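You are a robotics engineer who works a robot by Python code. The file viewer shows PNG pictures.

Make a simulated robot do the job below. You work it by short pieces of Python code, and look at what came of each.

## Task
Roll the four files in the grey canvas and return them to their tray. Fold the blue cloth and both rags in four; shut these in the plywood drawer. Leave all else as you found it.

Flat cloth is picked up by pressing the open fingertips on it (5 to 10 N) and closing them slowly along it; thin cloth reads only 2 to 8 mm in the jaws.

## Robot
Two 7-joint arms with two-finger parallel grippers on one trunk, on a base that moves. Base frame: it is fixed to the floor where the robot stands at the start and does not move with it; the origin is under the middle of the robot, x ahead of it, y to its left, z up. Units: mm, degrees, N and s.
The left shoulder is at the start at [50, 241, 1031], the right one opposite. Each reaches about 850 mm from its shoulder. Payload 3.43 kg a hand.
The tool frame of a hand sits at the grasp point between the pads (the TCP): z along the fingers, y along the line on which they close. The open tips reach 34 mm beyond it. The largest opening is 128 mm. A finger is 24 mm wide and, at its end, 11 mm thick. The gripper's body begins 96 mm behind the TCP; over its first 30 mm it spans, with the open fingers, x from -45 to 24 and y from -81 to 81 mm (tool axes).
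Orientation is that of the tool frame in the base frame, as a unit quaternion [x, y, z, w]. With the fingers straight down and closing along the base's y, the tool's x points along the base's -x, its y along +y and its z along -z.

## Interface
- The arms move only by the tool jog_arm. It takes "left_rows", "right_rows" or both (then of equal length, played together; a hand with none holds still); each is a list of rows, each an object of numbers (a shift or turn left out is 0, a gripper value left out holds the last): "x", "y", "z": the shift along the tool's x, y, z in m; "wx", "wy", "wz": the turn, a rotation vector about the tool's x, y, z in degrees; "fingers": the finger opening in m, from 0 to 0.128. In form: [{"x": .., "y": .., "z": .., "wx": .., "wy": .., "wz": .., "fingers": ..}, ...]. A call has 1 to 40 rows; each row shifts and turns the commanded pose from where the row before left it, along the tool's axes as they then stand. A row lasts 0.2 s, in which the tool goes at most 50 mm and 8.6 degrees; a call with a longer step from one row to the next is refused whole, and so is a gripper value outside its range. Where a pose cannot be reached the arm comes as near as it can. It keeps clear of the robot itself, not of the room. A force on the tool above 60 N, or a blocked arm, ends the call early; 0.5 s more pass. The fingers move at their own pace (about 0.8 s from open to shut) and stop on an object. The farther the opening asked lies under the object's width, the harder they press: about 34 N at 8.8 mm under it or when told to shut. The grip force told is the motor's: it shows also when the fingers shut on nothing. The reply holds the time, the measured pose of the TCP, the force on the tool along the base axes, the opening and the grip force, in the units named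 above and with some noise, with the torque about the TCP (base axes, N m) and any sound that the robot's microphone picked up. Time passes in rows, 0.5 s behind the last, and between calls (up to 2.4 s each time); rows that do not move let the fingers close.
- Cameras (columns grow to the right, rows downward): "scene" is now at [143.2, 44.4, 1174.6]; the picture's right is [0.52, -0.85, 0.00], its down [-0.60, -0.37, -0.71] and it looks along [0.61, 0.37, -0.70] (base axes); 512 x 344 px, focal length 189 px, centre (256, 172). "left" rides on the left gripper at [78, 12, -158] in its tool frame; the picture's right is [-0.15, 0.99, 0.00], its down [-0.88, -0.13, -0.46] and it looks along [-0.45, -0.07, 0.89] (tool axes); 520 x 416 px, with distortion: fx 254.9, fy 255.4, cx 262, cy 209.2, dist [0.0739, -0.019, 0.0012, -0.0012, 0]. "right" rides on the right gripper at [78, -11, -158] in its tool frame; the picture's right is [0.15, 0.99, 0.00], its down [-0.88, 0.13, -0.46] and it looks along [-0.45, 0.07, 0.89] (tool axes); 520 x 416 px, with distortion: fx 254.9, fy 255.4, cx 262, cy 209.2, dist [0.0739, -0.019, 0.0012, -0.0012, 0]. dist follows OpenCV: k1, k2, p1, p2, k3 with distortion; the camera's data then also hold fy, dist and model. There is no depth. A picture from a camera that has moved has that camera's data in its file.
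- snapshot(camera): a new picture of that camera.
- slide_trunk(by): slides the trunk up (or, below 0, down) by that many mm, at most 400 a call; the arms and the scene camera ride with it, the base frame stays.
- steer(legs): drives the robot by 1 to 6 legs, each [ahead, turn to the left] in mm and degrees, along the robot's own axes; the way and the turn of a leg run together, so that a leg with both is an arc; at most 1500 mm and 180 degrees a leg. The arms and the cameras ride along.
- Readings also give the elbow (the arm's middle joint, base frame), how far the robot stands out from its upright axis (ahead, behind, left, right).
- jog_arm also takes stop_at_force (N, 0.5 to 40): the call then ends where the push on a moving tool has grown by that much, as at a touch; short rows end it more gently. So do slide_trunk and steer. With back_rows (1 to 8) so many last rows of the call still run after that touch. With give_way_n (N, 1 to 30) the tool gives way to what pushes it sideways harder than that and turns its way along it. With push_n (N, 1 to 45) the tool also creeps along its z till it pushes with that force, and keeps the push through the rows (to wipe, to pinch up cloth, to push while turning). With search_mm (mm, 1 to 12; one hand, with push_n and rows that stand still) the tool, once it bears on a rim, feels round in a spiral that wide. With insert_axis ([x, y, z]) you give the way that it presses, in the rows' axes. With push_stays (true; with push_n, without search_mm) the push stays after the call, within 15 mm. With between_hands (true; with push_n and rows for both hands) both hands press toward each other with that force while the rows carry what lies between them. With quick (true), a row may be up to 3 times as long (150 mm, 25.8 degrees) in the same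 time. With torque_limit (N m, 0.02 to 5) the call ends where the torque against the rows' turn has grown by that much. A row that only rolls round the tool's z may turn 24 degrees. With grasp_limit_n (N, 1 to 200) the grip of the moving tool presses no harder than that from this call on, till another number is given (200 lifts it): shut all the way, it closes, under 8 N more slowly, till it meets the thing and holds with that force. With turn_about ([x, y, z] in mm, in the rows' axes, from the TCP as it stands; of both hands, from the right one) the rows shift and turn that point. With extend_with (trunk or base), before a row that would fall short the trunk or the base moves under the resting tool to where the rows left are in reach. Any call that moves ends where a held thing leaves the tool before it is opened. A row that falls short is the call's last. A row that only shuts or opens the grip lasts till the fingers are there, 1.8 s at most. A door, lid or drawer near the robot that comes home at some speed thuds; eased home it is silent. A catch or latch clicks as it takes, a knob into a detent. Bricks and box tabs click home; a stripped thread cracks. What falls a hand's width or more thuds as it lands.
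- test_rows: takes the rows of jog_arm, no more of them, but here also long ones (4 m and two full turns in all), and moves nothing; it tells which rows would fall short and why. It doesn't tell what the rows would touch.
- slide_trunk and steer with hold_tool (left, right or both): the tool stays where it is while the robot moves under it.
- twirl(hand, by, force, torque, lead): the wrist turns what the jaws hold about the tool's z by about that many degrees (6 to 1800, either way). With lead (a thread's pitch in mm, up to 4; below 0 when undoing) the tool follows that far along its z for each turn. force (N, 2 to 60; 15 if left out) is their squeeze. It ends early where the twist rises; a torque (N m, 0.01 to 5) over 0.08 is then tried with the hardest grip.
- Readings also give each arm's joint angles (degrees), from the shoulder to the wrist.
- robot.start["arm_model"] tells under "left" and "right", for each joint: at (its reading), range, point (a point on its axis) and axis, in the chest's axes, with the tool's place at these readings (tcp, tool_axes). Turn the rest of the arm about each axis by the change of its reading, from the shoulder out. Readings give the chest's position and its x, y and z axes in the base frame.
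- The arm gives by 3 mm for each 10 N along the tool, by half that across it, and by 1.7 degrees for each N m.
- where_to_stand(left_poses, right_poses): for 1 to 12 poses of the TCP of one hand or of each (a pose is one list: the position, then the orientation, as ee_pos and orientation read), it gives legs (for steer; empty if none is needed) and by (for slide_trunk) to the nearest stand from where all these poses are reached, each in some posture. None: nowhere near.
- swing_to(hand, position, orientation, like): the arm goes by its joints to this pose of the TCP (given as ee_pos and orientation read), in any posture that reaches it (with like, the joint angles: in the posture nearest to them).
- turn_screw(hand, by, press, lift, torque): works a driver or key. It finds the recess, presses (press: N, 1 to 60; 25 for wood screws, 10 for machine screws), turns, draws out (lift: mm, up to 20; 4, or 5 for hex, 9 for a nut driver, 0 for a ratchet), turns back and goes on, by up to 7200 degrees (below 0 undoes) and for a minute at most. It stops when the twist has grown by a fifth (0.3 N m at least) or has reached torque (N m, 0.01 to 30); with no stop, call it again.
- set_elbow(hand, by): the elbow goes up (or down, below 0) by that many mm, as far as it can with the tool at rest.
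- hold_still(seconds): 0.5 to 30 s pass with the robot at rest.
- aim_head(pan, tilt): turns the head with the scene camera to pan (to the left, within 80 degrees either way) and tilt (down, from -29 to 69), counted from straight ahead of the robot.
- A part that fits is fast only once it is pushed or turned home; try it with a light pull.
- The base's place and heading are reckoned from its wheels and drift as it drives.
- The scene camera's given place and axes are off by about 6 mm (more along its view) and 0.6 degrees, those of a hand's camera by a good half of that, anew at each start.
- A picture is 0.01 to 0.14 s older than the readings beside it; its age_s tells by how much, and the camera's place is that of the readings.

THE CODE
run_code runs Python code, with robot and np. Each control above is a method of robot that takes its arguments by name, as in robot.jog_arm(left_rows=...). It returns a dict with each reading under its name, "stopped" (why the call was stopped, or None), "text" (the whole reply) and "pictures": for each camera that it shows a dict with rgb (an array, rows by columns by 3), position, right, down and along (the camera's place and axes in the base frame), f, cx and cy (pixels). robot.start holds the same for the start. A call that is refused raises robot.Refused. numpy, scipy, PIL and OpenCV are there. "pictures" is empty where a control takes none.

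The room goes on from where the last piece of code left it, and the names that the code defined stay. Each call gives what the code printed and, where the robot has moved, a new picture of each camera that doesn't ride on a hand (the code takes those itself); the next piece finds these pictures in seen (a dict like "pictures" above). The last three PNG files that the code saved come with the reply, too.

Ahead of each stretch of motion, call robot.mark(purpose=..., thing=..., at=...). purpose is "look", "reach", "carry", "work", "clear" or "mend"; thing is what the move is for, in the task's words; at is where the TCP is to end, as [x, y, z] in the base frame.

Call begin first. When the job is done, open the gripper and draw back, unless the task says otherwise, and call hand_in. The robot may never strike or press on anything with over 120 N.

Request:
begin()

```text
The code runs in /workdir/runs/start0.
time: 0.0
left_ee_pos: [299.0, 368.1, 966.2]
left_orientation: [0.0, 1.0, 0.001, -0.001]
left_wrist_force: [0.0, 0.0, 0.0]
left_torque: [0.0, 0.0, 0.0]
left_gripper_width: 128.1
left_grip_force: 0.1
left_joint angles: [10.7, 113.8, 12.4, 122.6, 122.5, -96.0, 34.6]
left_elbow: [45.0, 523.0, 1161.0]
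right_ee_pos: [440.0, -2.5, 996.2]
right_orientation: [-0.001, 1.0, 0.0, 0.0]
right_wrist_force: [0.0, 0.0, 0.0]
right_torque: [0.0, 0.0, 0.0]
right_gripper_width: 128.1
right_grip_force: 0.0
right_joint angles: [121.0, 9.5, -95.2, 77.9, -60.1, 96.5, -111.4]
right_elbow: [316.0, -273.0, 1188.0]
trunk travel left (down, up): [-202.0, 199.0]
robot x, y, heading: [-0.4, 1.9, -0.1]
stands out: [480.0, 280.0, 600.0, 330.0]
chest position: [-0.0, 0.0, 1030.7]
chest axes: [[1.0, 0.0, 0.0], [0.0, 1.0, 0.0], [0.0, 0.0, 1.0]]
head pan, tilt: [31.3, 44.8]
at 0 s; pictures: scene
```

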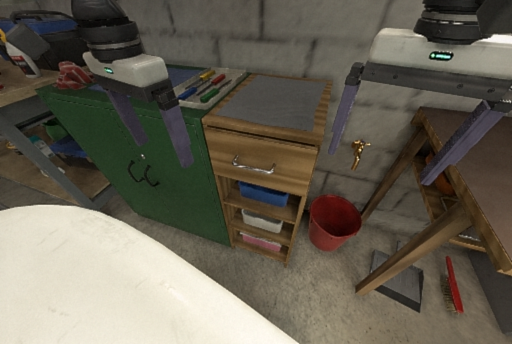

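```python
from PIL import Image
import cv2, json
print(robot.start.keys())
def save(p,name,s=2):
    im=Image.fromarray(p['rgb']); im=im.resize((im.width*s,im.height*s),Image.LANCZOS); im.save(name)
for c in ['scene','left','right']:
    r=robot.snapshot(camera=c)
    p=r['pictures'][c]
    print({k:v for k,v in p.items() if k!='rgb'})
    save(p,c+'.png',3 if c=='scene' else 2)
print(robot.start['arm_model'])
print([m for m in dir(robot) if not m.startswith('_')])
```

```text
dict_keys(['stopped', 'text', 'time', 'left_ee_pos', 'left_orientation', 'left_wrist_force', 'left_torque', 'left_gripper_width', 'left_grip_force', 'left_joint angles', 'left_elbow', 'right_ee_pos', 'right_orientation', 'right_wrist_force', 'right_torque', 'right_gripper_width', 'right_grip_force', 'right_joint angles', 'right_elbow', 'trunk travel left (down, up)', 'robot x, y, heading', 'stands out', 'chest position', 'chest axes', 'head pan, tilt', 'pictures', 'arm_model'])
{'position': array([ 143.2,   44.4, 1174.6]), 'right': array([ 0.5191, -0.8547,  0.    ]), 'down': array([-0.6018, -0.3655, -0.7101]), 'along': array([ 0.6069,  0.3686, -0.7041]), 'f': 188.6, 'cx': 256.0, 'cy': 172.0, 'age_s': 0.054}
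{'position': array([ 221.5,  379.8, 1125.2]), 'right': array([0.1473, 0.9891, 0.0016]), 'down': array([ 0.8818, -0.132 ,  0.4527]), 'along': array([ 0.4479, -0.0653, -0.8917]), 'f': 254.9, 'cx': 262.0, 'cy': 209.2, 'fy': 255.4, 'dist': array([ 0.0739, -0.019 ,  0.0012, -0.0012,  0.    ]), 'model': 'radial', 'age_s': 0.046}
{'position': array([ 362.9,  -14.1, 1154.6]), 'right': array([-0.1472,  0.9891,  0.001 ]), 'down': array([0.8811, 0.1306, 0.4545]), 'along': array([ 0.4494,  0.0679, -0.8907]), 'f': 254.9, 'cx': 262.0, 'cy': 209.2, 'fy': 255.4, 'dist': array([ 0.0739, -0.019 ,  0.0012, -0.0012,  0.    ]), 'model': 'radial', 'age_s': 0.03}
{'left': {'at': [10.69, 113.78, 12.39, 122.61, 122.53, -95.95, 34.65], 'range': [[-66.0, 170.0], [-23.0, 147.0], [-147.0, 147.0], [2.0, 144.0], [-164.0, 164.0], [-115.0, 115.0], [-172.0, 172.0]], 'point': [[50.0, 176.7, 0.0], [50.0, 241.1, 0.0], [43.0, 326.3, 36.9], [45.3, 523.1, 130.3], [132.5, 483.2, 150.8], [299.4, 367.8, 171.5], [299.3, 367.8, 116.5]], 'axis': [[0.0, -1.0, 0.0], [0.9826, 0.0, 0.1855], [0.0748, -0.9151, -0.3963], [0.3766, 0.3939, -0.8384], [-0.8181, 0.5661, -0.1015], [-0.569, -0.8224, -0.0005], [0.0015, -0.0017, 1.0]], 'slides': [False, False, False, False, False, False, False], 'tcp': [299.0, 368.1, -64.5], 'tool_axes': [[-1.0, 0.0006, 0.0015], [0.0006, 1.0, 0.0017], [-0.0015, 0.0017, -1.0]]}, 'right': {'at': [120.99, 9.52, -95.2, 77.87, -60.11, 96.51, -111.39], 'range': [[-66.0, 170.0], [-23.0, 147.0], [-147.0, 147.0], [2.0, 144.0], [-164.0, 164.0], [-115.0, 115.0], [-172.0, 172.0]], 'point': [[50.0, -176.8, 0.0], [50.0, -241.2, 0.0], [128.6, -256.5, 47.2], [315.8, -272.8, 157.6], [366.3, -191.3, 178.4], [440.0, -2.5, 201.5], [440.0, -2.5, 146.5]], 'axis': [[0.0, -1.0, 0.0], [0.5149, 0.0, -0.8573], [0.8455, -0.1654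, 0.5078], [-0.4999, 0.0894, 0.8615], [0.3613, 0.9255, 0.1136], [-0.9315, 0.3636, 0.0001], [0.0, 0.0002, -1.0]], 'slides': [False, False, False, False, False, False, False], 'tcp': [440.0, -2.4, -34.5], 'tool_axes': [[-1.0, -0.0012, 0.0], [-0.0012, 1.0, 0.0002], [0.0, 0.0002, -1.0]]}}
['Refused', 'start']
at 0 s; pictures: scene.png, left.png, right.png
```

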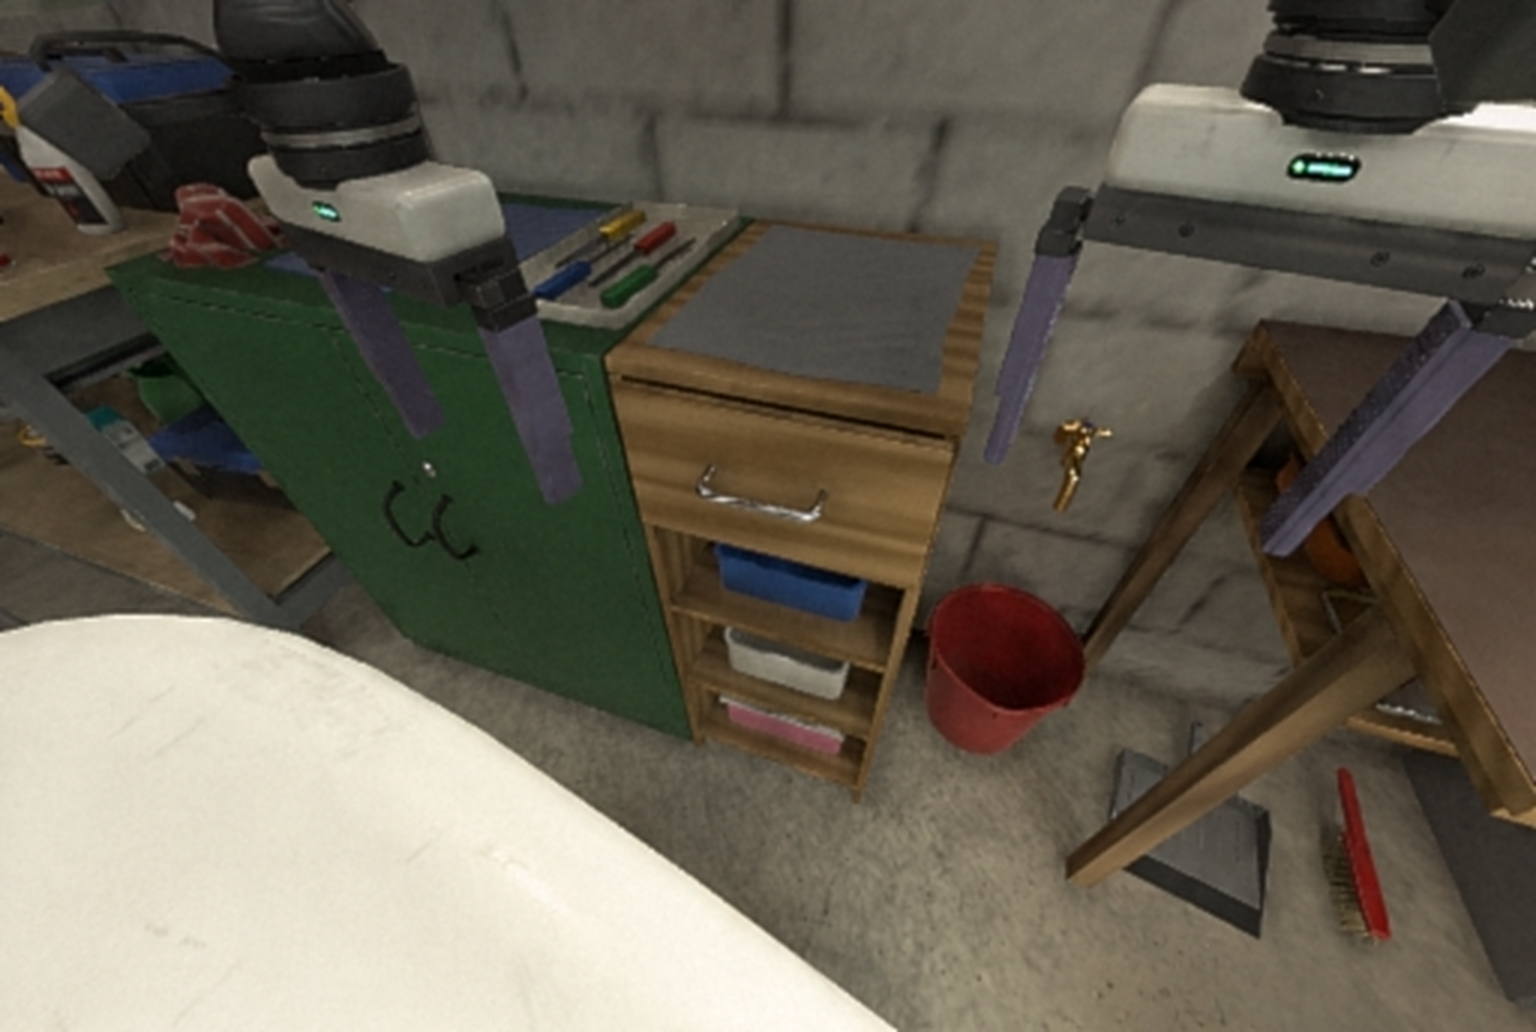

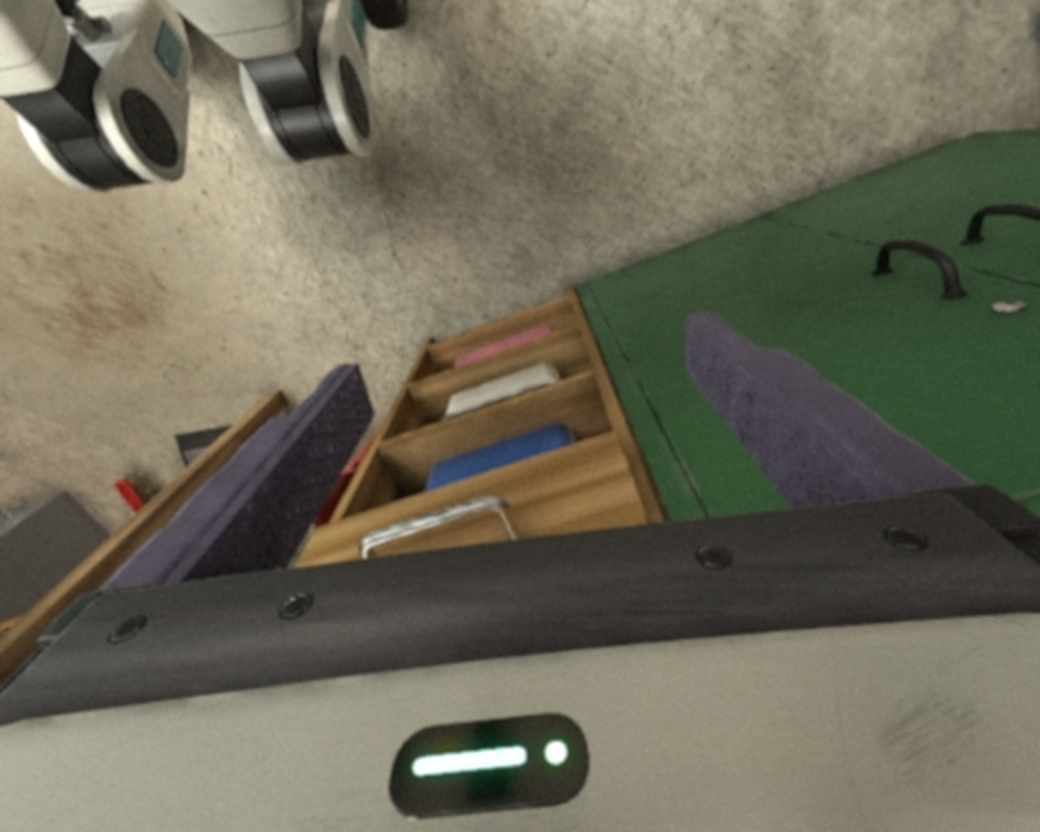

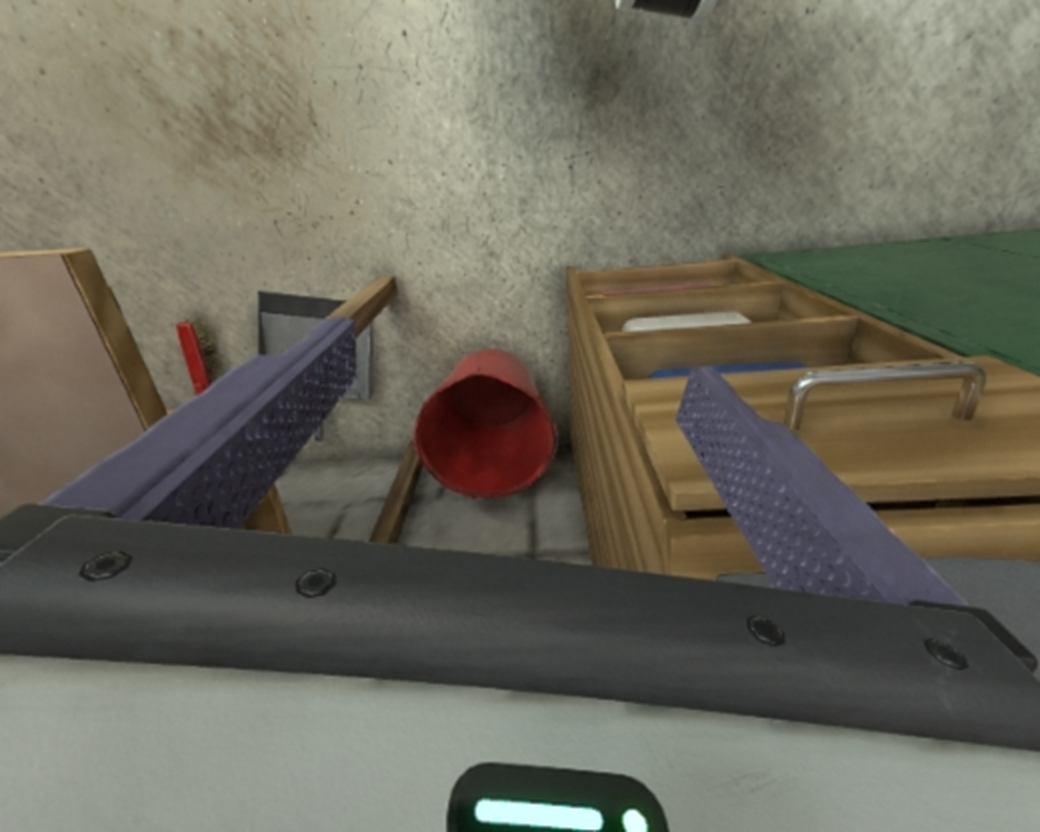

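```python
from scipy.spatial.transform import Rotation as Rot
np.set_printoptions(precision=1,suppress=True,linewidth=150)
def ray(p,u,v):
    fx=p['f']; fy=p.get('fy',fx)
    if 'dist' in p:
        K=np.array([[fx,0,p['cx']],[0,fy,p['cy']],[0,0,1.]])
        x,y=cv2.undistortPoints(np.array([[[u,v]]],float),K,np.array(p['dist'],float))[0,0]
    else:
        x=(u-p['cx'])/fx; y=(v-p['cy'])/fy
    d=x*np.array(p['right'])+y*np.array(p['down'])+np.array(p['along'])
    return np.array(p['position'],float), d/np.linalg.norm(d)
def onz(p,u,v,z):
    o,d=ray(p,u,v); return o+d*(z-o[2])/d[2]
def proj(p,P):
    P=np.asarray(P,float); Q=P-np.array(p['position'])
    x=Q@np.array(p['right']); y=Q@np.array(p['down']); z=Q@np.array(p['along'])
    z=np.where(z>1e-3,z,np.nan); x=x/z; y=y/z
    if 'dist' in p:
        k1,k2,p1,p2,k3=p['dist']; r2=x*x+y*y
        r2=np.where(r2<3.2,r2,np.nan)
        f=1+k1*r2+k2*r2**2+k3*r2**3
        x,y=x*f+2*p1*x*y+p2*(r2+2*x*x), y*f+p1*(r2+2*y*y)+2*p2*x*y
    return np.stack([p['cx']+p['f']*x,p['cy']+p.get('fy',p['f'])*y],-1)
def tri(*obs):
    A=np.zeros((3,3)); b=np.zeros(3); rs=[]
    for p,u,v in obs:
        o,d=ray(p,u,v); M=np.eye(3)-np.outer(d,d); A+=M; b+=M@o; rs.append((o,M))
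    X=np.linalg.solve(A,b)
    return X,[round(float(np.linalg.norm(M@(X-o))),1) for o,M in rs]
def ortho(p,z,x0,x1,y0,y1,s=2,name=None,grid=50,marks=()):
    # picture up = +x, picture left = +y
    H=int((x1-x0)*s); W=int((y1-y0)*s)
    X=x1-(np.arange(H)+.5)/s; Y=y1-(np.arange(W)+.5)/s
    XX,YY=np.meshgrid(X,Y,indexing='ij')
    uv=proj(p,np.stack([XX,YY,np.full_like(XX,z)],-1)); uv=np.nan_to_num(uv,nan=-99).astype(np.float32)
    im=cv2.remap(p['rgb'],uv[...,0]-.5,uv[...,1]-.5,cv2.INTER_CUBIC)
    im=np.ascontiguousarray(im)
    if grid:
        ov=im.copy()
        for x in range(int(np.ceil(x0/grid)*grid),int(x1),grid):
            r=int((x1-x)*s); cv2.line(ov,(0,r),(W,r),(255,255,0),1)
        for y in range(int(np.ceil(y0/grid)*grid),int(y1),grid):
            c=int((y1-y)*s); cv2.line(ov,(c,0),(c,H),(255,255,0),1)
        im=cv2.addWeighted(im,.8,ov,.2,0)
        for x in range(int(np.ceil(x0/grid)*grid),int(x1),grid):
            r=int((x1-x)*s); cv2.putText(im,str(x),(2,r-2),0,.4,(255,255,0),1)
        for y in range(int(np.ceil(y0/grid)*grid),int(y1),grid):
            c=int((y1-y)*s); cv2.putText(im,str(y),(c+2,12),0,.4,(255,255,0),1)
    for m in marks:
        cv2.circle(im,(int((y1-m[1])*s),int((x1-m[0])*s)),4,(255,0,255),1)
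    if name: Image.fromarray(im).save(name)
    return im
def snap(c): return robot.snapshot(camera=c)['pictures'][c]
S0=snap('scene'); L0=snap('left'); R0=snap('right')
print('unit top FR',tri((S0,968/3,404/3),(R0,675/2,580/2)))
print('drawer top right',tri((S0,953/3,445/3),(R0,672/2,505/2)))
print('handle R',tri((S0,815/3,516/3),(R0,803/2,380/2),(L0,368/2,542/2)))
print('handle L',tri((S0,703/3,490/3),(R0,975/2,372/2),(L0,497/2,503/2)))
print('foot R',tri((S0,857/3,797/3),(R0,572/2,268/2),(L0,431/2,341/2)))
print('canvas FR',tri((S0,938/3,390/3),(R0,718/2,577/2)))
```

```text
unit top FR (array([588.7, 115.4, 902.3]), [4.5, 4.5])
drawer top right (array([546.4, 109.1, 884.5]), [1.1, 1.1])
handle R (array([483.4, 209.5, 797.7]), [9.1, 4.9, 5.4])
handle L (array([458.6, 320.9, 800.7]), [8.6, 5.4, 4.8])
foot R (array([562.1, 114.3,  14.5]), [14.9, 7.9, 8.5])
canvas FR (array([575.1, 138.3, 912.8]), [1.4, 1.4])
at 0 s; pictures: none, as the robot has not moved
```

```python
ortho(S0,905,200,1100,-200,1400,s=0.8,name='o0.png',grid=100)
robot.mark(purpose='look',thing='the cloths, files and tray',at=[299,368,1160])
r=robot.slide_trunk(by=195)
print(r['text'])
S1=snap('scene'); save(S1,'s1.png',3)
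```

```text
time: 3.0
left_ee_pos: [299.0, 368.1, 1160.7]
left_orientation: [0.0, 1.0, 0.001, -0.001]
left_wrist_force: [-0.3, -1.0, 0.8]
left_torque: [0.03, -0.22, -0.06]
left_gripper_width: 128.1
left_grip_force: 0.1
left_joint angles: [10.7, 113.6, 12.4, 122.7, 122.4, -96.0, 34.8]
left_elbow: [45.0, 523.0, 1355.0]
right_ee_pos: [440.0, -2.6, 1190.3]
right_orientation: [0.0, 1.0, 0.0, 0.0]
right_wrist_force: [-1.5, 0.7, 1.4]
right_torque: [-0.16, -0.26, -0.05]
right_gripper_width: 128.1
right_grip_force: 0.1
right_joint angles: [120.8, 9.6, -95.2, 78.0, -60.2, 96.4, -111.3]
right_elbow: [316.0, -273.0, 1383.0]
trunk travel left (down, up): [-397.0, 4.0]
robot x, y, heading: [-0.4, 1.9, -0.1]
stands out: [480.0, 280.0, 600.0, 330.0]
chest position: [0.1, -0.0, 1225.8]
chest axes: [[1.0, 0.0, -0.0001], [0.0, 1.0, 0.0], [0.0001, 0.0, 1.0]]
head pan, tilt: [31.3, 44.8]
at 3 s; pictures: scene, o0.png, s1.png
```

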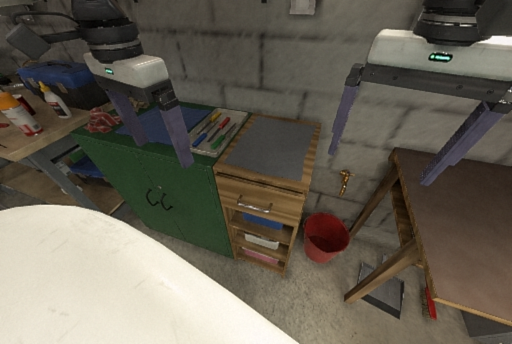

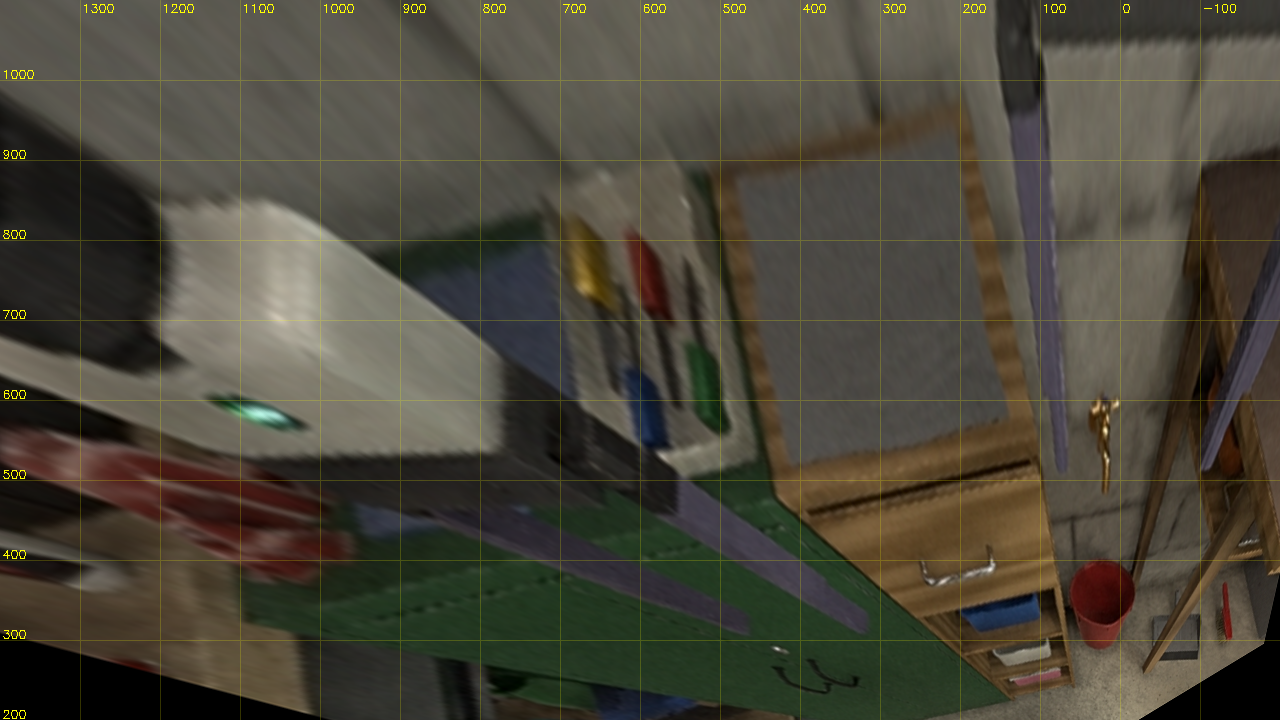

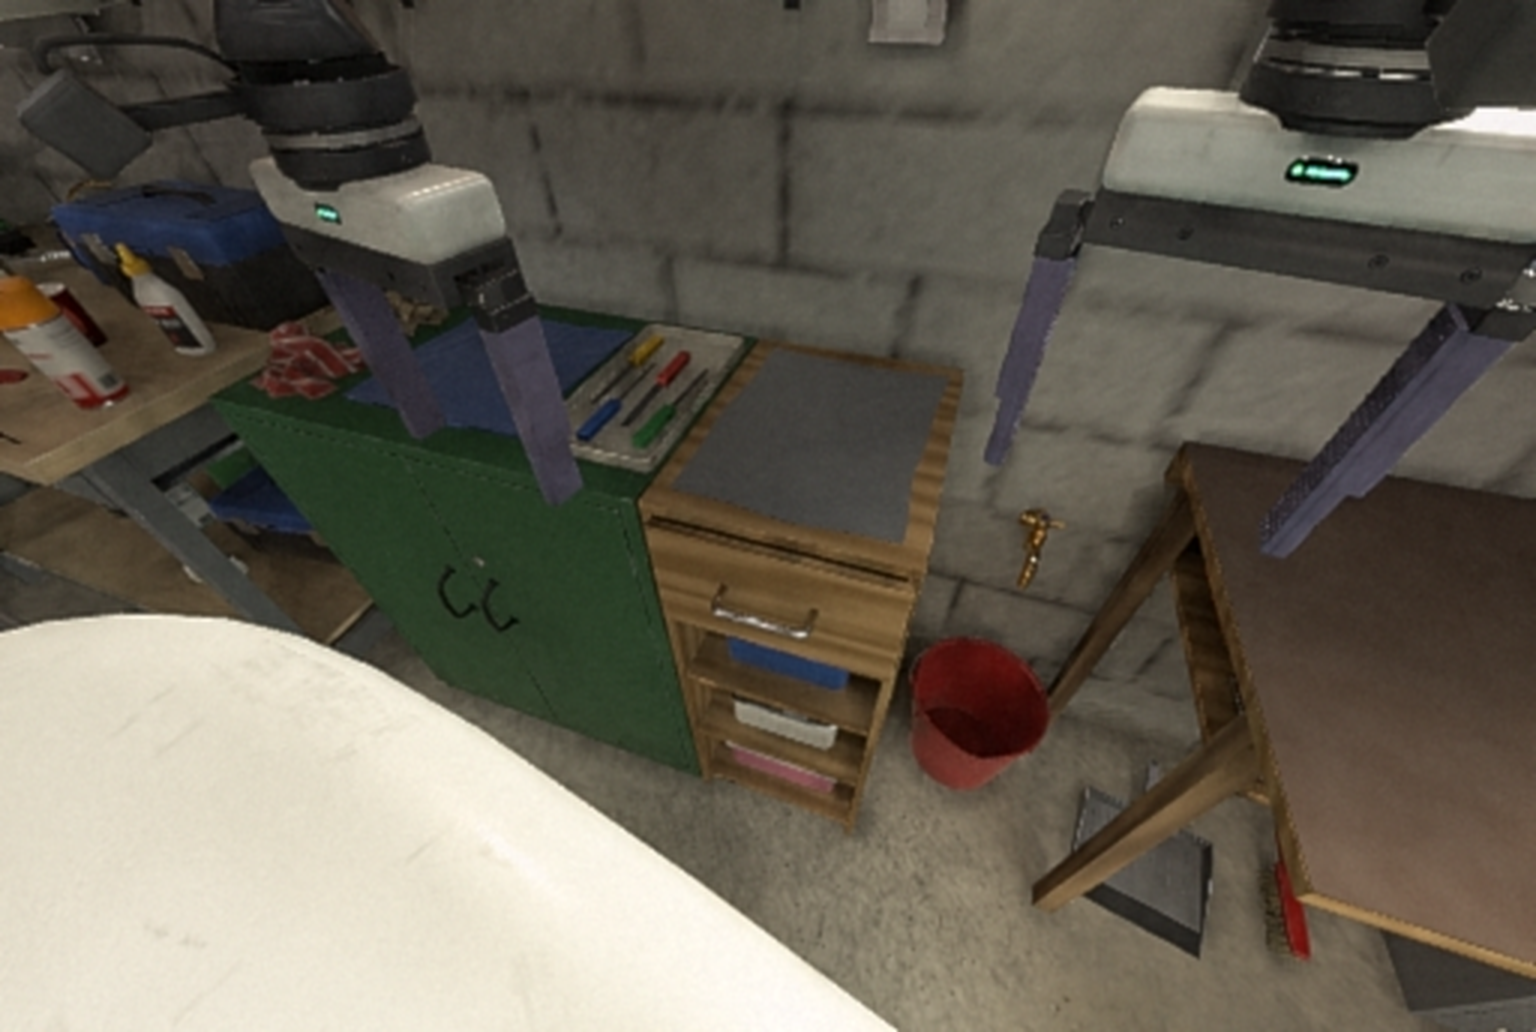

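```python
L1=snap('left'); R1=snap('right'); save(R1,'r1.png'); 
for nm,a,b in [('canvas FR',(938,390),(903,542)),('canvas FL',(649,341),(672,489)),('canvas BL',(772,224),(775,349)),('canvas BR',(980,246),(946,376)),('top BR',(997,241),(962,369)),('top FL',(607,353),(641,497)),('green FL',(105,268),(213,398))]:
    print(nm,tri((S0,a[0]/3,a[1]/3),(S1,b[0]/3,b[1]/3)))
ortho(S1,905,200,1100,-200,1400,s=0.9,name='o1.png',grid=100)
```

```text
canvas FR (array([586.5, 138.8, 904.9]), [1.1, 1.1])
canvas FL (array([522.5, 411.8, 905.7]), [0.4, 0.4])
canvas BL (array([890.3, 487.9, 901.4]), [3.0, 3.0])
canvas BR (array([958.5, 212.2, 901. ]), [0.9, 0.9])
top BR (array([996.7, 198.8, 898.4]), [0.3, 0.3])
top FL (array([498.5, 445. , 894.9]), [1.4, 1.4])
green FL (array([ 334.1, 1149.4,  890.9]), [1.4, 1.4])
at 3 s; pictures: r1.png, o1.png
```

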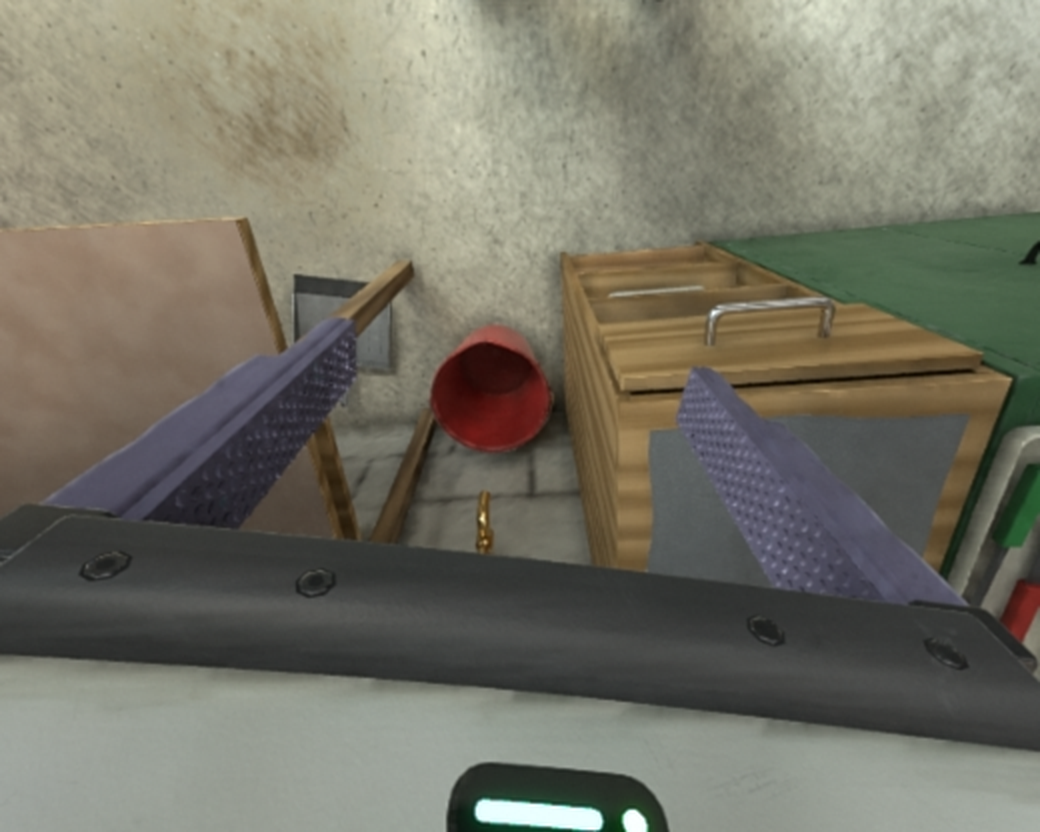

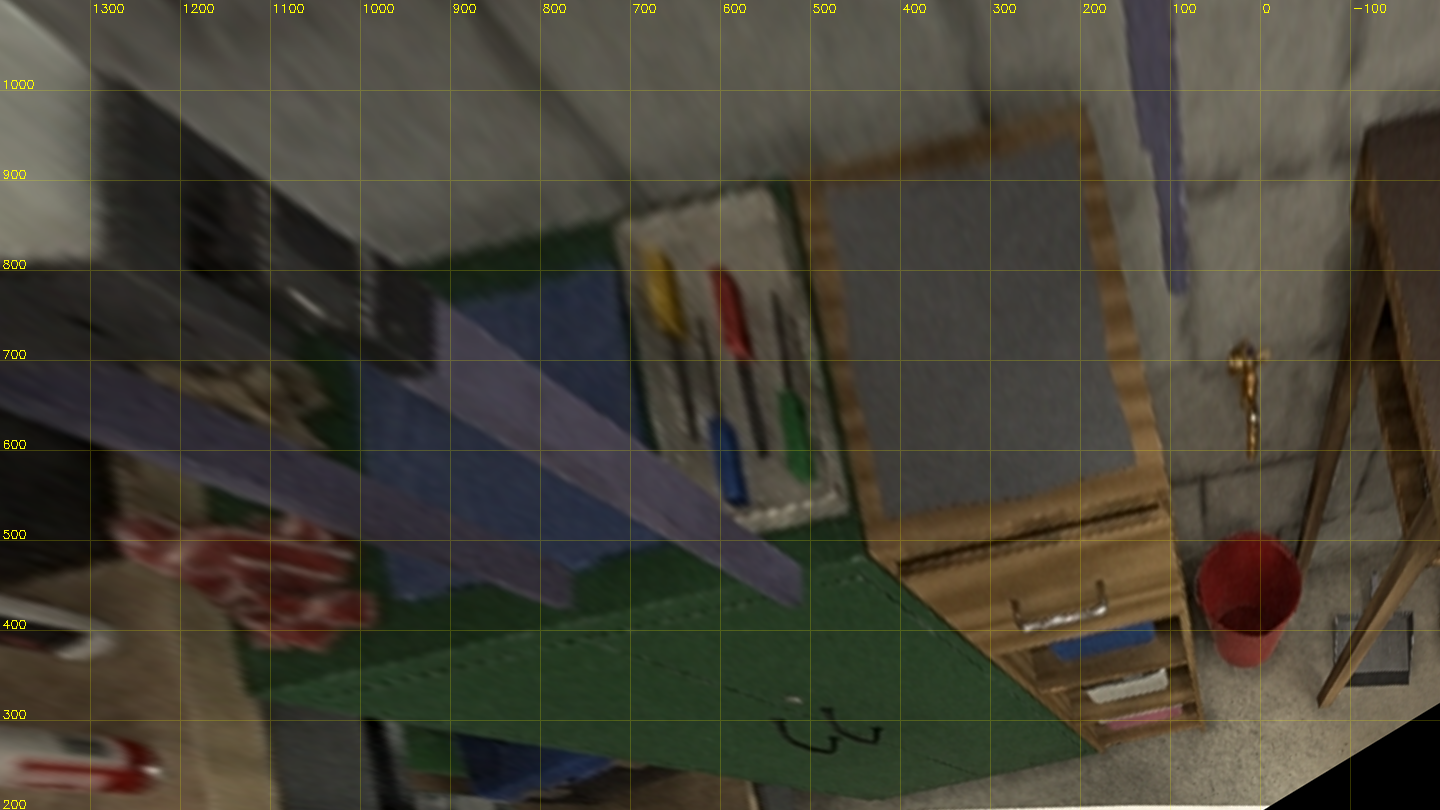

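```python
save(L1,'l1.png')
ortho(L1,0,-500,700,-600,800,s=0.7,name='o2.png',grid=100)
TH=np.radians(13.1); O=np.array([498.,445.,0])
def F(u,v,z): return O+np.array([u*np.cos(TH)-v*np.sin(TH),u*np.sin(TH)+v*np.cos(TH),z])
def Rdown(yaw=0,pitch=0,roll=0):
    # yaw about base z; pitch>0: fingers point forward (along yaw dir); roll>0: fingers point left
    return Rot.from_euler('z',yaw,degrees=True)*Rot.from_euler('y',-pitch,degrees=True)*Rot.from_euler('x',roll,degrees=True)*Rot.from_quat([0,1,0,0])
def pose(P,R): return [float(x) for x in P]+[float(x) for x in R.as_quat()]
r=robot.where_to_stand(left_poses=[pose(F(290,160,935),Rdown(13)),pose(F(80,60,935),Rdown(13)),pose(F(60,-160,935),Rdown(13-90))],right_poses=[pose(F(40,-160,935),Rdown(13)),pose(F(380,-160,935),Rdown(13,20))])
print(r['text'])
```

```text
legs: None
by: None
at 3 s; pictures: scene, l1.png, o2.png
```

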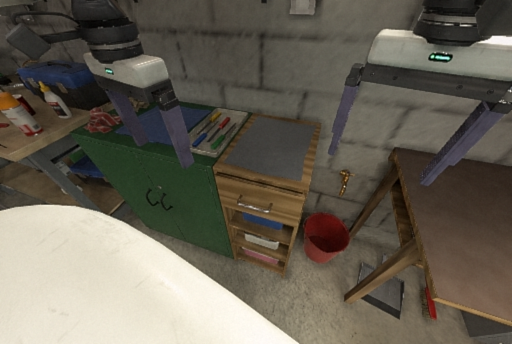

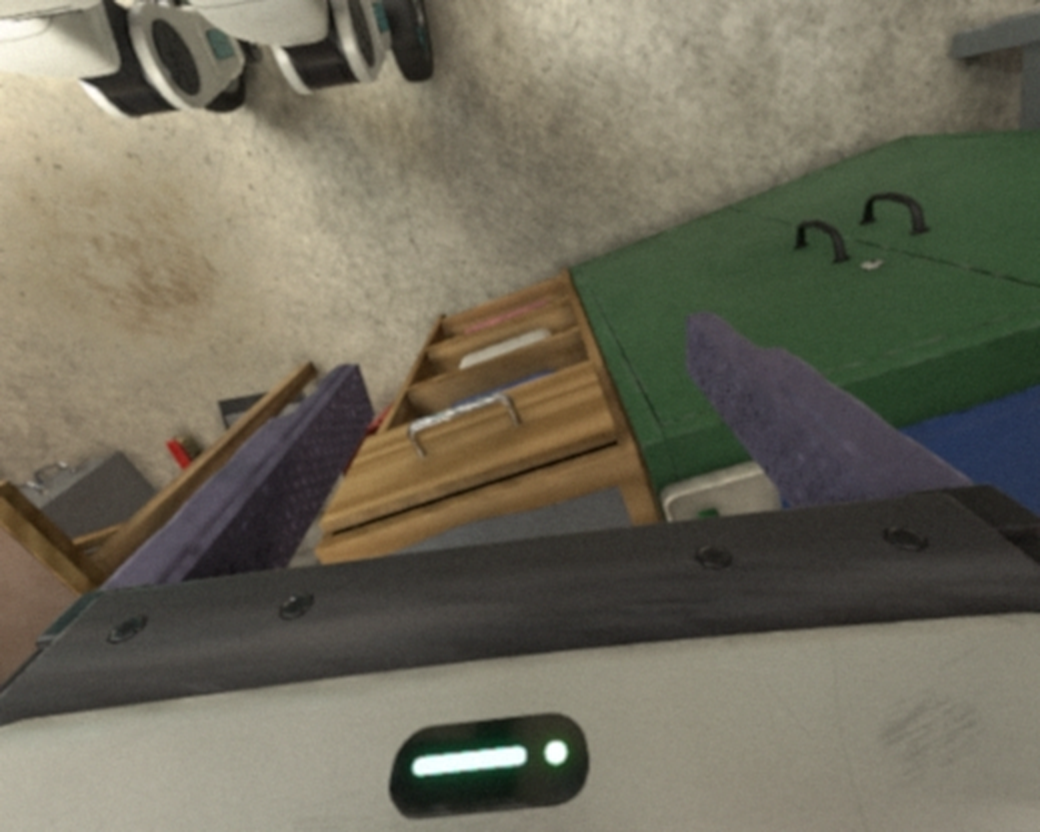

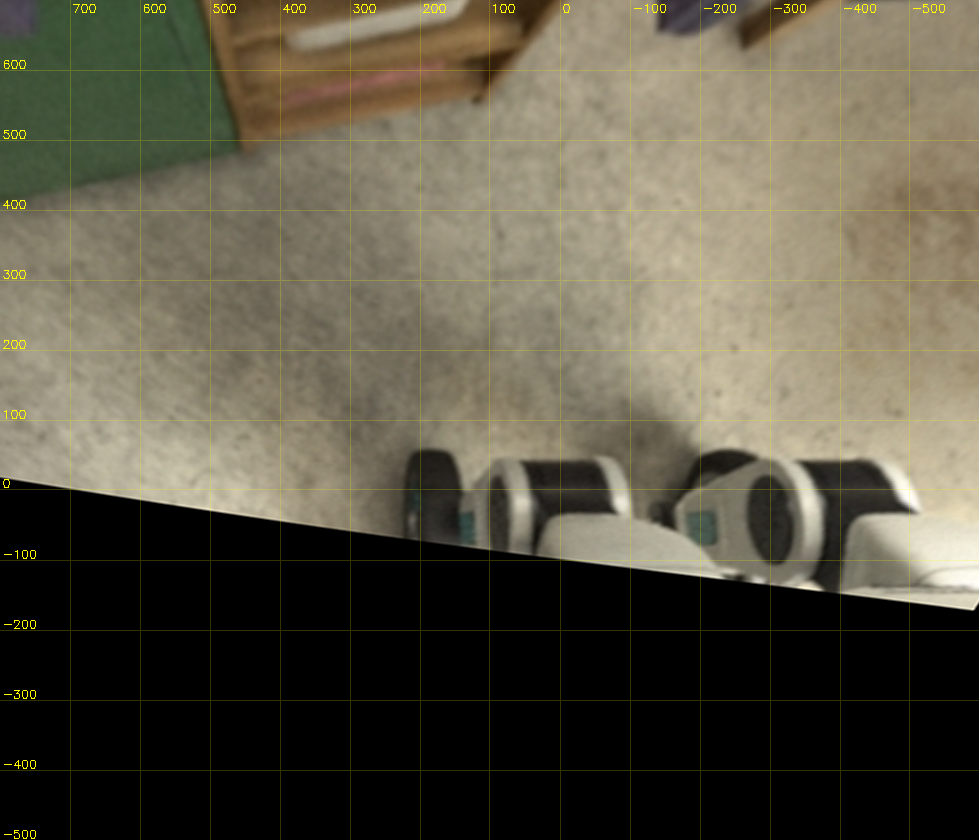

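```python
from scipy.optimize import least_squares
AM=robot.start['arm_model']
def fk(h,q,full=False):
    m=AM[h]; R=np.eye(3); t=np.zeros(3); pts=[]
    for i in range(7):
        a=np.array(m['axis'][i]); p=np.array(m['point'][i])
        pts.append(R@p+t)
        Ri=Rot.from_rotvec(a/np.linalg.norm(a)*np.radians(q[i]-m['at'][i])).as_matrix()
        t=R@(p-Ri@p)+t; R=R@Ri
    P=R@np.array(m['tcp'])+t; T=R@np.array(m['tool_axes']).T
    return (P,T,pts) if full else (P,T)
def ik(h,P,R,chest,q0=None,margin=3):
    # chest=(pos, heading)
    Rc=Rot.from_euler('z',chest[1],degrees=True).as_matrix()
    Pl=Rc.T@(np.array(P)-chest[0]); Tl=Rc.T@R.as_matrix()
    m=AM[h]; rg=np.array(m['range']); q0=np.array(m['at'] if q0 is None else q0,float)
    q0=np.clip(q0,rg[:,0]+margin+.1,rg[:,1]-margin-.1)
    def f(q):
        p,T=fk(h,q); return np.r_[p-Pl,200*Rot.from_matrix(T@Tl.T).as_rotvec(),0.01*(q-q0)]
    s=least_squares(f,q0,bounds=(rg[:,0]+margin,rg[:,1]-margin),max_nfev=60)
    return s.x,np.linalg.norm(s.fun[:6])
for zc in (1130,1225):
  ch=(F(-260,-130,zc),13.1)
  print(zc)
  for h,P,R in [('left',F(290,150,935),Rdown(13)),('left',F(100,50,935),Rdown(13)),('left',F(120,-100,935),Rdown(13-90)),('left',F(40,-100,935),Rdown(13-90)),('left',F(390,-100,935),Rdown(13-90)),
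              ('right',F(120,-230,935),Rdown(13+90)),('right',F(40,-230,935),Rdown(13+90)),('right',F(390,-230,935),Rdown(13+90)),('right',F(330,-230,935),Rdown(13+90))]:
    q,e=ik(h,P,R,ch); print(h,P,q,round(e,1),fk(h,q,True)[2][3])
```

```text
1130
left [746.5 656.8 935. ] [-63.  144.   51.7  76.7 116.8 -75.6  29.8] 0.0 [287.4 410.6 107. ]
left [584.1 516.4 935. ] [-41.7 144.   42.7 124.7 116.6 -59.9  65.1] 0.0 [233.1 412.4 183.5]
left [637.5 374.8 935. ] [-63.  144.   69.6 121.9 105.8 -62.6  -9.9] 63.6 [286.5 408.1 112.6]
left [559.6 356.7 935. ] [-63.  144.   73.5 132.9 105.4 -63.9   1.9] 56.2 [286.2 407.8 113.9]
left [900.5 436.  935. ] [-63.  144.   59.   94.7 108.6 -45.5 -38.9] 158.1 [287.2 409.4 109.2]
right [667.  248.2 935. ] [  94.4   29.9  -86.8  122.2  -90.    95.7 -169. ] 44.9 [ 327.9 -378.2   22.4]
right [589.1 230.1 935. ] [  74.8   28.9  -66.1  131.5  -89.9  111.7 -169. ] 6.5 [ 322.4 -375.2  -65.8]
right [930.  309.4 935. ] [ 124.     8.4 -144.    93.3  -95.2   34.7 -169. ] 137.5 [ 314.6 -274.6  159.3]
right [871.5 295.8 935. ] [ 129.1    9.1 -144.   102.5  -91.3   35.9 -169. ] 119.4 [ 299.2 -278.5  181.6]
1225
left [746.5 656.8 935. ] [-63.  144.   36.7  85.5 118.4 -53.7  30.9] 23.5 [287.  413.7 102.7]
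left [584.1 516.4 935. ] [-59.3 144.   42.9 124.3  97.1 -54.2  75.5] 0.0 [280.1 412.3 119.3]
left [637.5 374.8 935. ] [-63.  144.   53.2 125.5  95.7 -45.5  -8.5] 87.7 [287.3 410.4 107.4]
left [559.6 356.7 935. ] [-63.  144.   54.4 135.9  91.  -46.7   3.2] 80.4 [287.3 410.2 107.8]
left [900.5 436.  935. ] [-63.  144.   48.5  99.  106.2 -34.2 -37.3] 183.1 [287.4 411.2 106. ]
right [667.  248.2 935. ] [ 119.5   17.4 -133.6  122.6  -90.    49.  -169. ] 33.1 [ 317.9 -320.   136. ]
right [589.1 230.1 935. ] [ 112.5   24.7 -123.8  131.1  -90.    59.2 -169. ] 3.3 [ 320.9 -355.6  100.1]
right [930.  309.4 935. ] [ 111.8    7.7 -144.    86.9 -101.2   33.5 -169. ] 122.4 [ 342.7 -271.2   99.5]
right [871.5 295.8 935. ] [ 115.9    8.5 -144.    95.9  -97.7   35.5 -169. ] 102.3 [ 334.4 -275.5  120.2]
at 3 s; pictures: none, as the robot has not moved
```

```python
_AX={h:[np.array(a)/np.linalg.norm(a) for a in AM[h]['axis']] for h in AM}
_PT={h:np.array(AM[h]['point']) for h in AM}
def _rod(a,t):
    K=np.array([[0,-a[2],a[1]],[a[2],0,-a[0]],[-a[1],a[0],0]]); return np.eye(3)+np.sin(t)*K+(1-np.cos(t))*K@K
def fkj(h,q):
    m=AM[h]; R=np.eye(3); t=np.zeros(3); pts=[];axs=[]
    for i in range(7):
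        a=_AX[h][i]; p=_PT[h][i]
        pts.append(R@p+t); axs.append(R@a)
        Ri=_rod(a,np.radians(q[i]-m['at'][i])); t=R@(p-Ri@p)+t; R=R@Ri
    P=R@np.array(m['tcp'])+t; T=R@np.array(m['tool_axes']).T
    pts=np.array(pts); axs=np.array(axs)
    J=np.vstack([np.cross(axs,P-pts).T,200*axs.T])*np.pi/180
    return P,T,J,pts
def ik(h,P,R,chest,q0=None,margin=3,it=80):
    Rc=Rot.from_euler('z',chest[1],degrees=True).as_matrix()
    Pl=Rc.T@(np.array(P)-chest[0]); Tl=Rc.T@R.as_matrix()
    rg=np.array(AM[h]['range']); lo=rg[:,0]+margin; hi=rg[:,1]-margin
    q=np.clip(np.array(AM[h]['at'] if q0 is None else q0,float),lo,hi)
    for k in range(it):
        p,T,J,pts=fkj(h,q); e=np.r_[Pl-p,200*cv2.Rodrigues(Tl@T.T)[0].ravel()]
        if np.linalg.norm(e)<.3: break
        free=np.ones(7,bool)
        for _ in range(3):
            Jf=J*free; dq=Jf.T@np.linalg.solve(Jf@Jf.T+.1*np.eye(6),e)
            bad=((q<=lo)&(dq<0))|((q>=hi)&(dq>0))
            if not bad.any(): break
            free&=~bad
        dq*=min(1,20/max(1e-9,abs(dq).max())); q=np.clip(q+dq,lo,hi)
    return q,np.linalg.norm(e)
rng=np.random.default_rng(0)
def ikall(h,P,R,ch,n=25):
    rg=np.array(AM[h]['range']); out=[]
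    for k in range(n):
        q,e=ik(h,P,R,ch,rng.uniform(rg[:,0],rg[:,1])*.8,it=60)
        if e<1:
            mg=np.minimum(q-rg[:,0],rg[:,1]-q).min(); out.append((mg,q,fkj(h,q)[3][3]))
    out.sort(key=lambda t:-t[0]); return out
for zc in (1100,1225):
  ch=(F(-260,-130,zc),13.1)
  print(zc)
  for h,uvz,yaw in [('left',(290,150,935),0),('left',(100,50,935),0),('left',(120,-100,935),-90),('left',(120,-100,935),90),('left',(340,-100,935),-90),('left',(340,-100,935),90),
              ('right',(120,-230,935),90),('right',(120,-230,935),-90),('right',(340,-230,935),90),('right',(340,-230,935),-90)]:
    o=ikall(h,F(*uvz),Rdown(13+yaw),ch); print(h,uvz,yaw,len(o))
    for t in o[:2]: print('     ',round(t[0]),t[1],t[2])
```

```text
1100
left (290, 150, 935) 0 13
      29 [ 112.    39.3 -113.3   75.6  108.6  -85.8   32. ] [286.2 423.5  86.6]
      25 [ 106.9   40.7 -104.6   75.6  103.2  -89.9   33.2] [288.6 428.5  66.9]
left (100, 50, 935) 0 10
      20 [109.9  49.  -97.9 123.6 104.8 -88.9  73.4] [256.2 462.2  71.4]
      20 [ 118.1   47.8 -107.3  123.6  107.8  -83.4   71.8] [248.9 458.   99.4]
left (120, -100, 935) -90 5
      34 [ 113.    18.9 -101.7  106.3  110.   -80.5   -6.7] [327.4 323.  113.4]
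      24 [ 132.6   11.1 -123.   106.3  128.9  -62.2  -17.5] [283.9 284.2 199.9]
left (120, -100, 935) 90 7
      24 [101.7  19.9 -89.5 106.3 -78.2  91.2  -3.6] [342.1 328.   60.5]
      16 [ 140.     5.5 -131.3  106.3  -40.3   55.4  -25.2] [259.6 256.  228.8]
left (340, -100, 935) -90 7
      19 [ 97.4  -3.4 -90.2  35.4  94.8 -95.6 -51. ] [355.7 202.6  39.7]
      19 [ 102.9   -4.3 -107.6   35.4  112.4  -90.1  -52.4] [351.4 199.   62.8]
left (340, -100, 935) 90 11
      18 [ 104.    -4.7 -111.1   35.3  116.1  -89.1  127.1] [350.1 197.   67.1]
      17 [ 95.3  -3.5 -83.7  35.4  88.2 -97.8 129. ] [356.7 202.2  30.8]
right (120, -230, 935) 90 6
      30 [ 125.8   28.1 -116.6  114.   116.5  -71.5  -15.8] [ 283.9 -371.4  157.6]
      30 [ 119.5   30.5 -109.5  114.   112.   -77.1  -13.2] [ 294.1 -382.   130.7]
right (120, -230, 935) -90 3
      20 [ 98.7  32.9 -86.1 114.  -79.8  94.8  -8.1] [ 317.8 -392.8   42.4]
      4 [ 81.2  29.2 -66.4 114.  -89.3 110.7  -6.6] [ 327.5 -376.4  -35. ]
right (340, -230, 935) 90 7
      25 [ 102.6    9.1 -102.6   48.7  106.3  -90.4  -51.6] [ 352.7 -270.8   63.2]
      23 [101.2   9.4 -99.2  48.8 -76.9  91.8 128.8] [ 353.8 -272.2   57. ]
right (340, -230, 935) -90 8
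      28 [ 109.1    6.7 -119.    48.8  121.9  -83.9  125.6] [ 346.  -259.8   92.3]
      18 [ 112.5    4.3 -128.7   48.7  -48.5   80.5  -57.1] [ 341.3 -249.   107.5]
1225
left (290, 150, 935) 0 8
      23 [  74.5   41.   -74.6   76.4 -102.6   92.1 -146.5] [289.2 429.8 -60.9]
      20 [ 105.1   36.4 -126.5   76.3  -70.3   67.2 -148.1] [303.4 412.   56. ]
left (100, 50, 935) 0 16
      20 [ 70.   48.9 -78.5 124.3  77.1 -94.2  73.5] [256.8 461.8 -71.2]
      20 [  69.1   48.8  -77.5  124.3 -103.3   94.7 -106.6] [256.2 461.4 -74.2]
left (120, -100, 935) -90 10
      33 [ 88.5  19.5 -98.3 106.9  86.  -82.   -2.3] [348.7 326.  -11. ]
      27 [ 82.2  20.  -91.6 106.9  81.7 -88.1  -2.9] [345.3 328.4 -41.2]
left (120, -100, 935) 90 8
      37 [  97.8   17.4 -108.3  106.9  -87.4   72.7   -2.2] [349.6 315.8  34.4]
      37 [  92.6   18.8 -102.8  106.9  -91.1   77.9   -2.1] [349.7 322.4   9.3]
left (340, -100, 935) -90 9
      20 [  82.1   -2.9  -83.    36.9 -100.6   88.   129.4] [356.  205.6 -40.2]
      19 [  90.1   -3.6 -107.4   36.9  104.1  -79.7  -50.8] [358.2 202.4  -5.5]
left (340, -100, 935) 90 11
      20 [ 87.5  -3.  -99.4  36.9 -84.   82.4 -50.3] [358.1 205.2 -16.7]
      20 [ 87.   -3.1 -97.8  36.7 -85.6  83.  -50.4] [358.  204.8 -19. ]
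right (120, -230, 935) 90 12
      28 [ 82.7  33.1 -92.2 114.7  81.8 -86.9  -7.9] [ 318.3 -393.8  -35. ]
      28 [ 82.4  33.1 -91.9 114.7  81.7 -87.2  -8. ] [ 318.1 -393.7  -36.5]
right (120, -230, 935) -90 11
      29 [ 85.7  32.9 -95.6 114.7 -96.6  84.4  -7.6] [ 320.1 -393.   -22.1]
      8 [  60.    29.5  -66.9  114.7 -111.2  106.6  -13.1] [ 295.5 -377.8 -132.5]
right (340, -230, 935) 90 12
      33 [  88.9    9.7 -100.6   49.7  -83.8   81.1  129.8] [ 358.7 -274.    -9.6]
      31 [  93.4    8.4 -111.6   49.8  106.6  -76.3  -51.2] [ 359.2 -268.2   11.3]
right (340, -230, 935) -90 10
      18 [ 73.1   7.4 -62.8  49.8  61.  -97.  126.6] [ 349.  -263.8  -81.2]
      15 [  69.8    5.4  -53.9   49.7 -127.8  100.4  -55.7] [ 345.2 -254.2  -95.9]
at 3 s; pictures: none, as the robot has not moved
```

```python
ST={'r':r}
def brief(r):
    ST['r']=r
    print('t',r['time'],'stopped',r['stopped'],'base',r['robot x, y, heading'],'chest z',r['chest position'][2])
    for h in('left','right'):
        print(' ',h,'F',toF(r[h+'_ee_pos']),'f',np.array(r[h+'_wrist_force']),'w',r[h+'_gripper_width'],'g',r[h+'_grip_force'],'q',np.array(r[h+'_joint angles']).round().astype(int))
    ex=[l for l in r['text'].split('\n') if not any(l.startswith(k) for k in('time','left_','right_','trunk travel','robot x','stands out','chest','head pan'))]
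    if ex: print('  >>',ex)
def toF(P):
    d=np.asarray(P,float)-O; return np.stack([d[...,0]*np.cos(TH)+d[...,1]*np.sin(TH),-d[...,0]*np.sin(TH)+d[...,1]*np.cos(TH),d[...,2]],-1)
T=F(-265,-110,0); d=T[:2]-np.array([-0.4,1.9]); a=np.degrees(np.arctan2(d[1],d[0])); print(T,a,np.linalg.norm(d))
robot.mark(purpose='reach',thing='the files and the grey canvas',at=[float(x) for x in F(30,260,1160)])
r=robot.steer(legs=[[0,float(a+.1)],[float(np.linalg.norm(d)),0],[0,float(13.1-a)]]); brief(r)
r=robot.aim_head(pan=5,tilt=55); brief(r)
S2=snap('scene'); save(S2,'s2.png',3)
```

```text
[264.8 277.8   0. ] 46.12983105396907 382.70972631284195
t 11.7 stopped stopped in leg 2: the robot was blocked (the scanner: something stands in an arm's way); the commanded pose is now the measured one base [231.8, 227.7, 44.2] chest z 1225.9
  left F [-244.9  317.6 1160.9] f [-0.1 -0.8 -2.7] w 128.1 g 0.0 q [ 11 114  12 123 122 -96  35]
  right F [  67.7   73.3 1191.1] f [0.2 1.1 2. ] w 128.1 g 0.0 q [ 121   10  -95   78  -60   97 -111]
  >> ['stops so far: 1', "stopped in leg 2: the robot was blocked (the scanner: something stands in an arm's way); the commanded pose is now the measured one"]
t 13.0 stopped None base [231.8, 227.7, 44.2] chest z 1225.9
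  left F [-244.9  317.6 1161. ] f [-0.1 -0.7 -2.8] w 128.1 g 0.0 q [ 11 114  12 123 122 -96  35]
  right F [  67.7   73.3 1191.1] f [0.2 1.2 2. ] w 128.1 g 0.1 q [ 121   10  -95   78  -60   97 -111]
  >> ['stops so far: 1']
at 13 s; pictures: scene, s2.png
```

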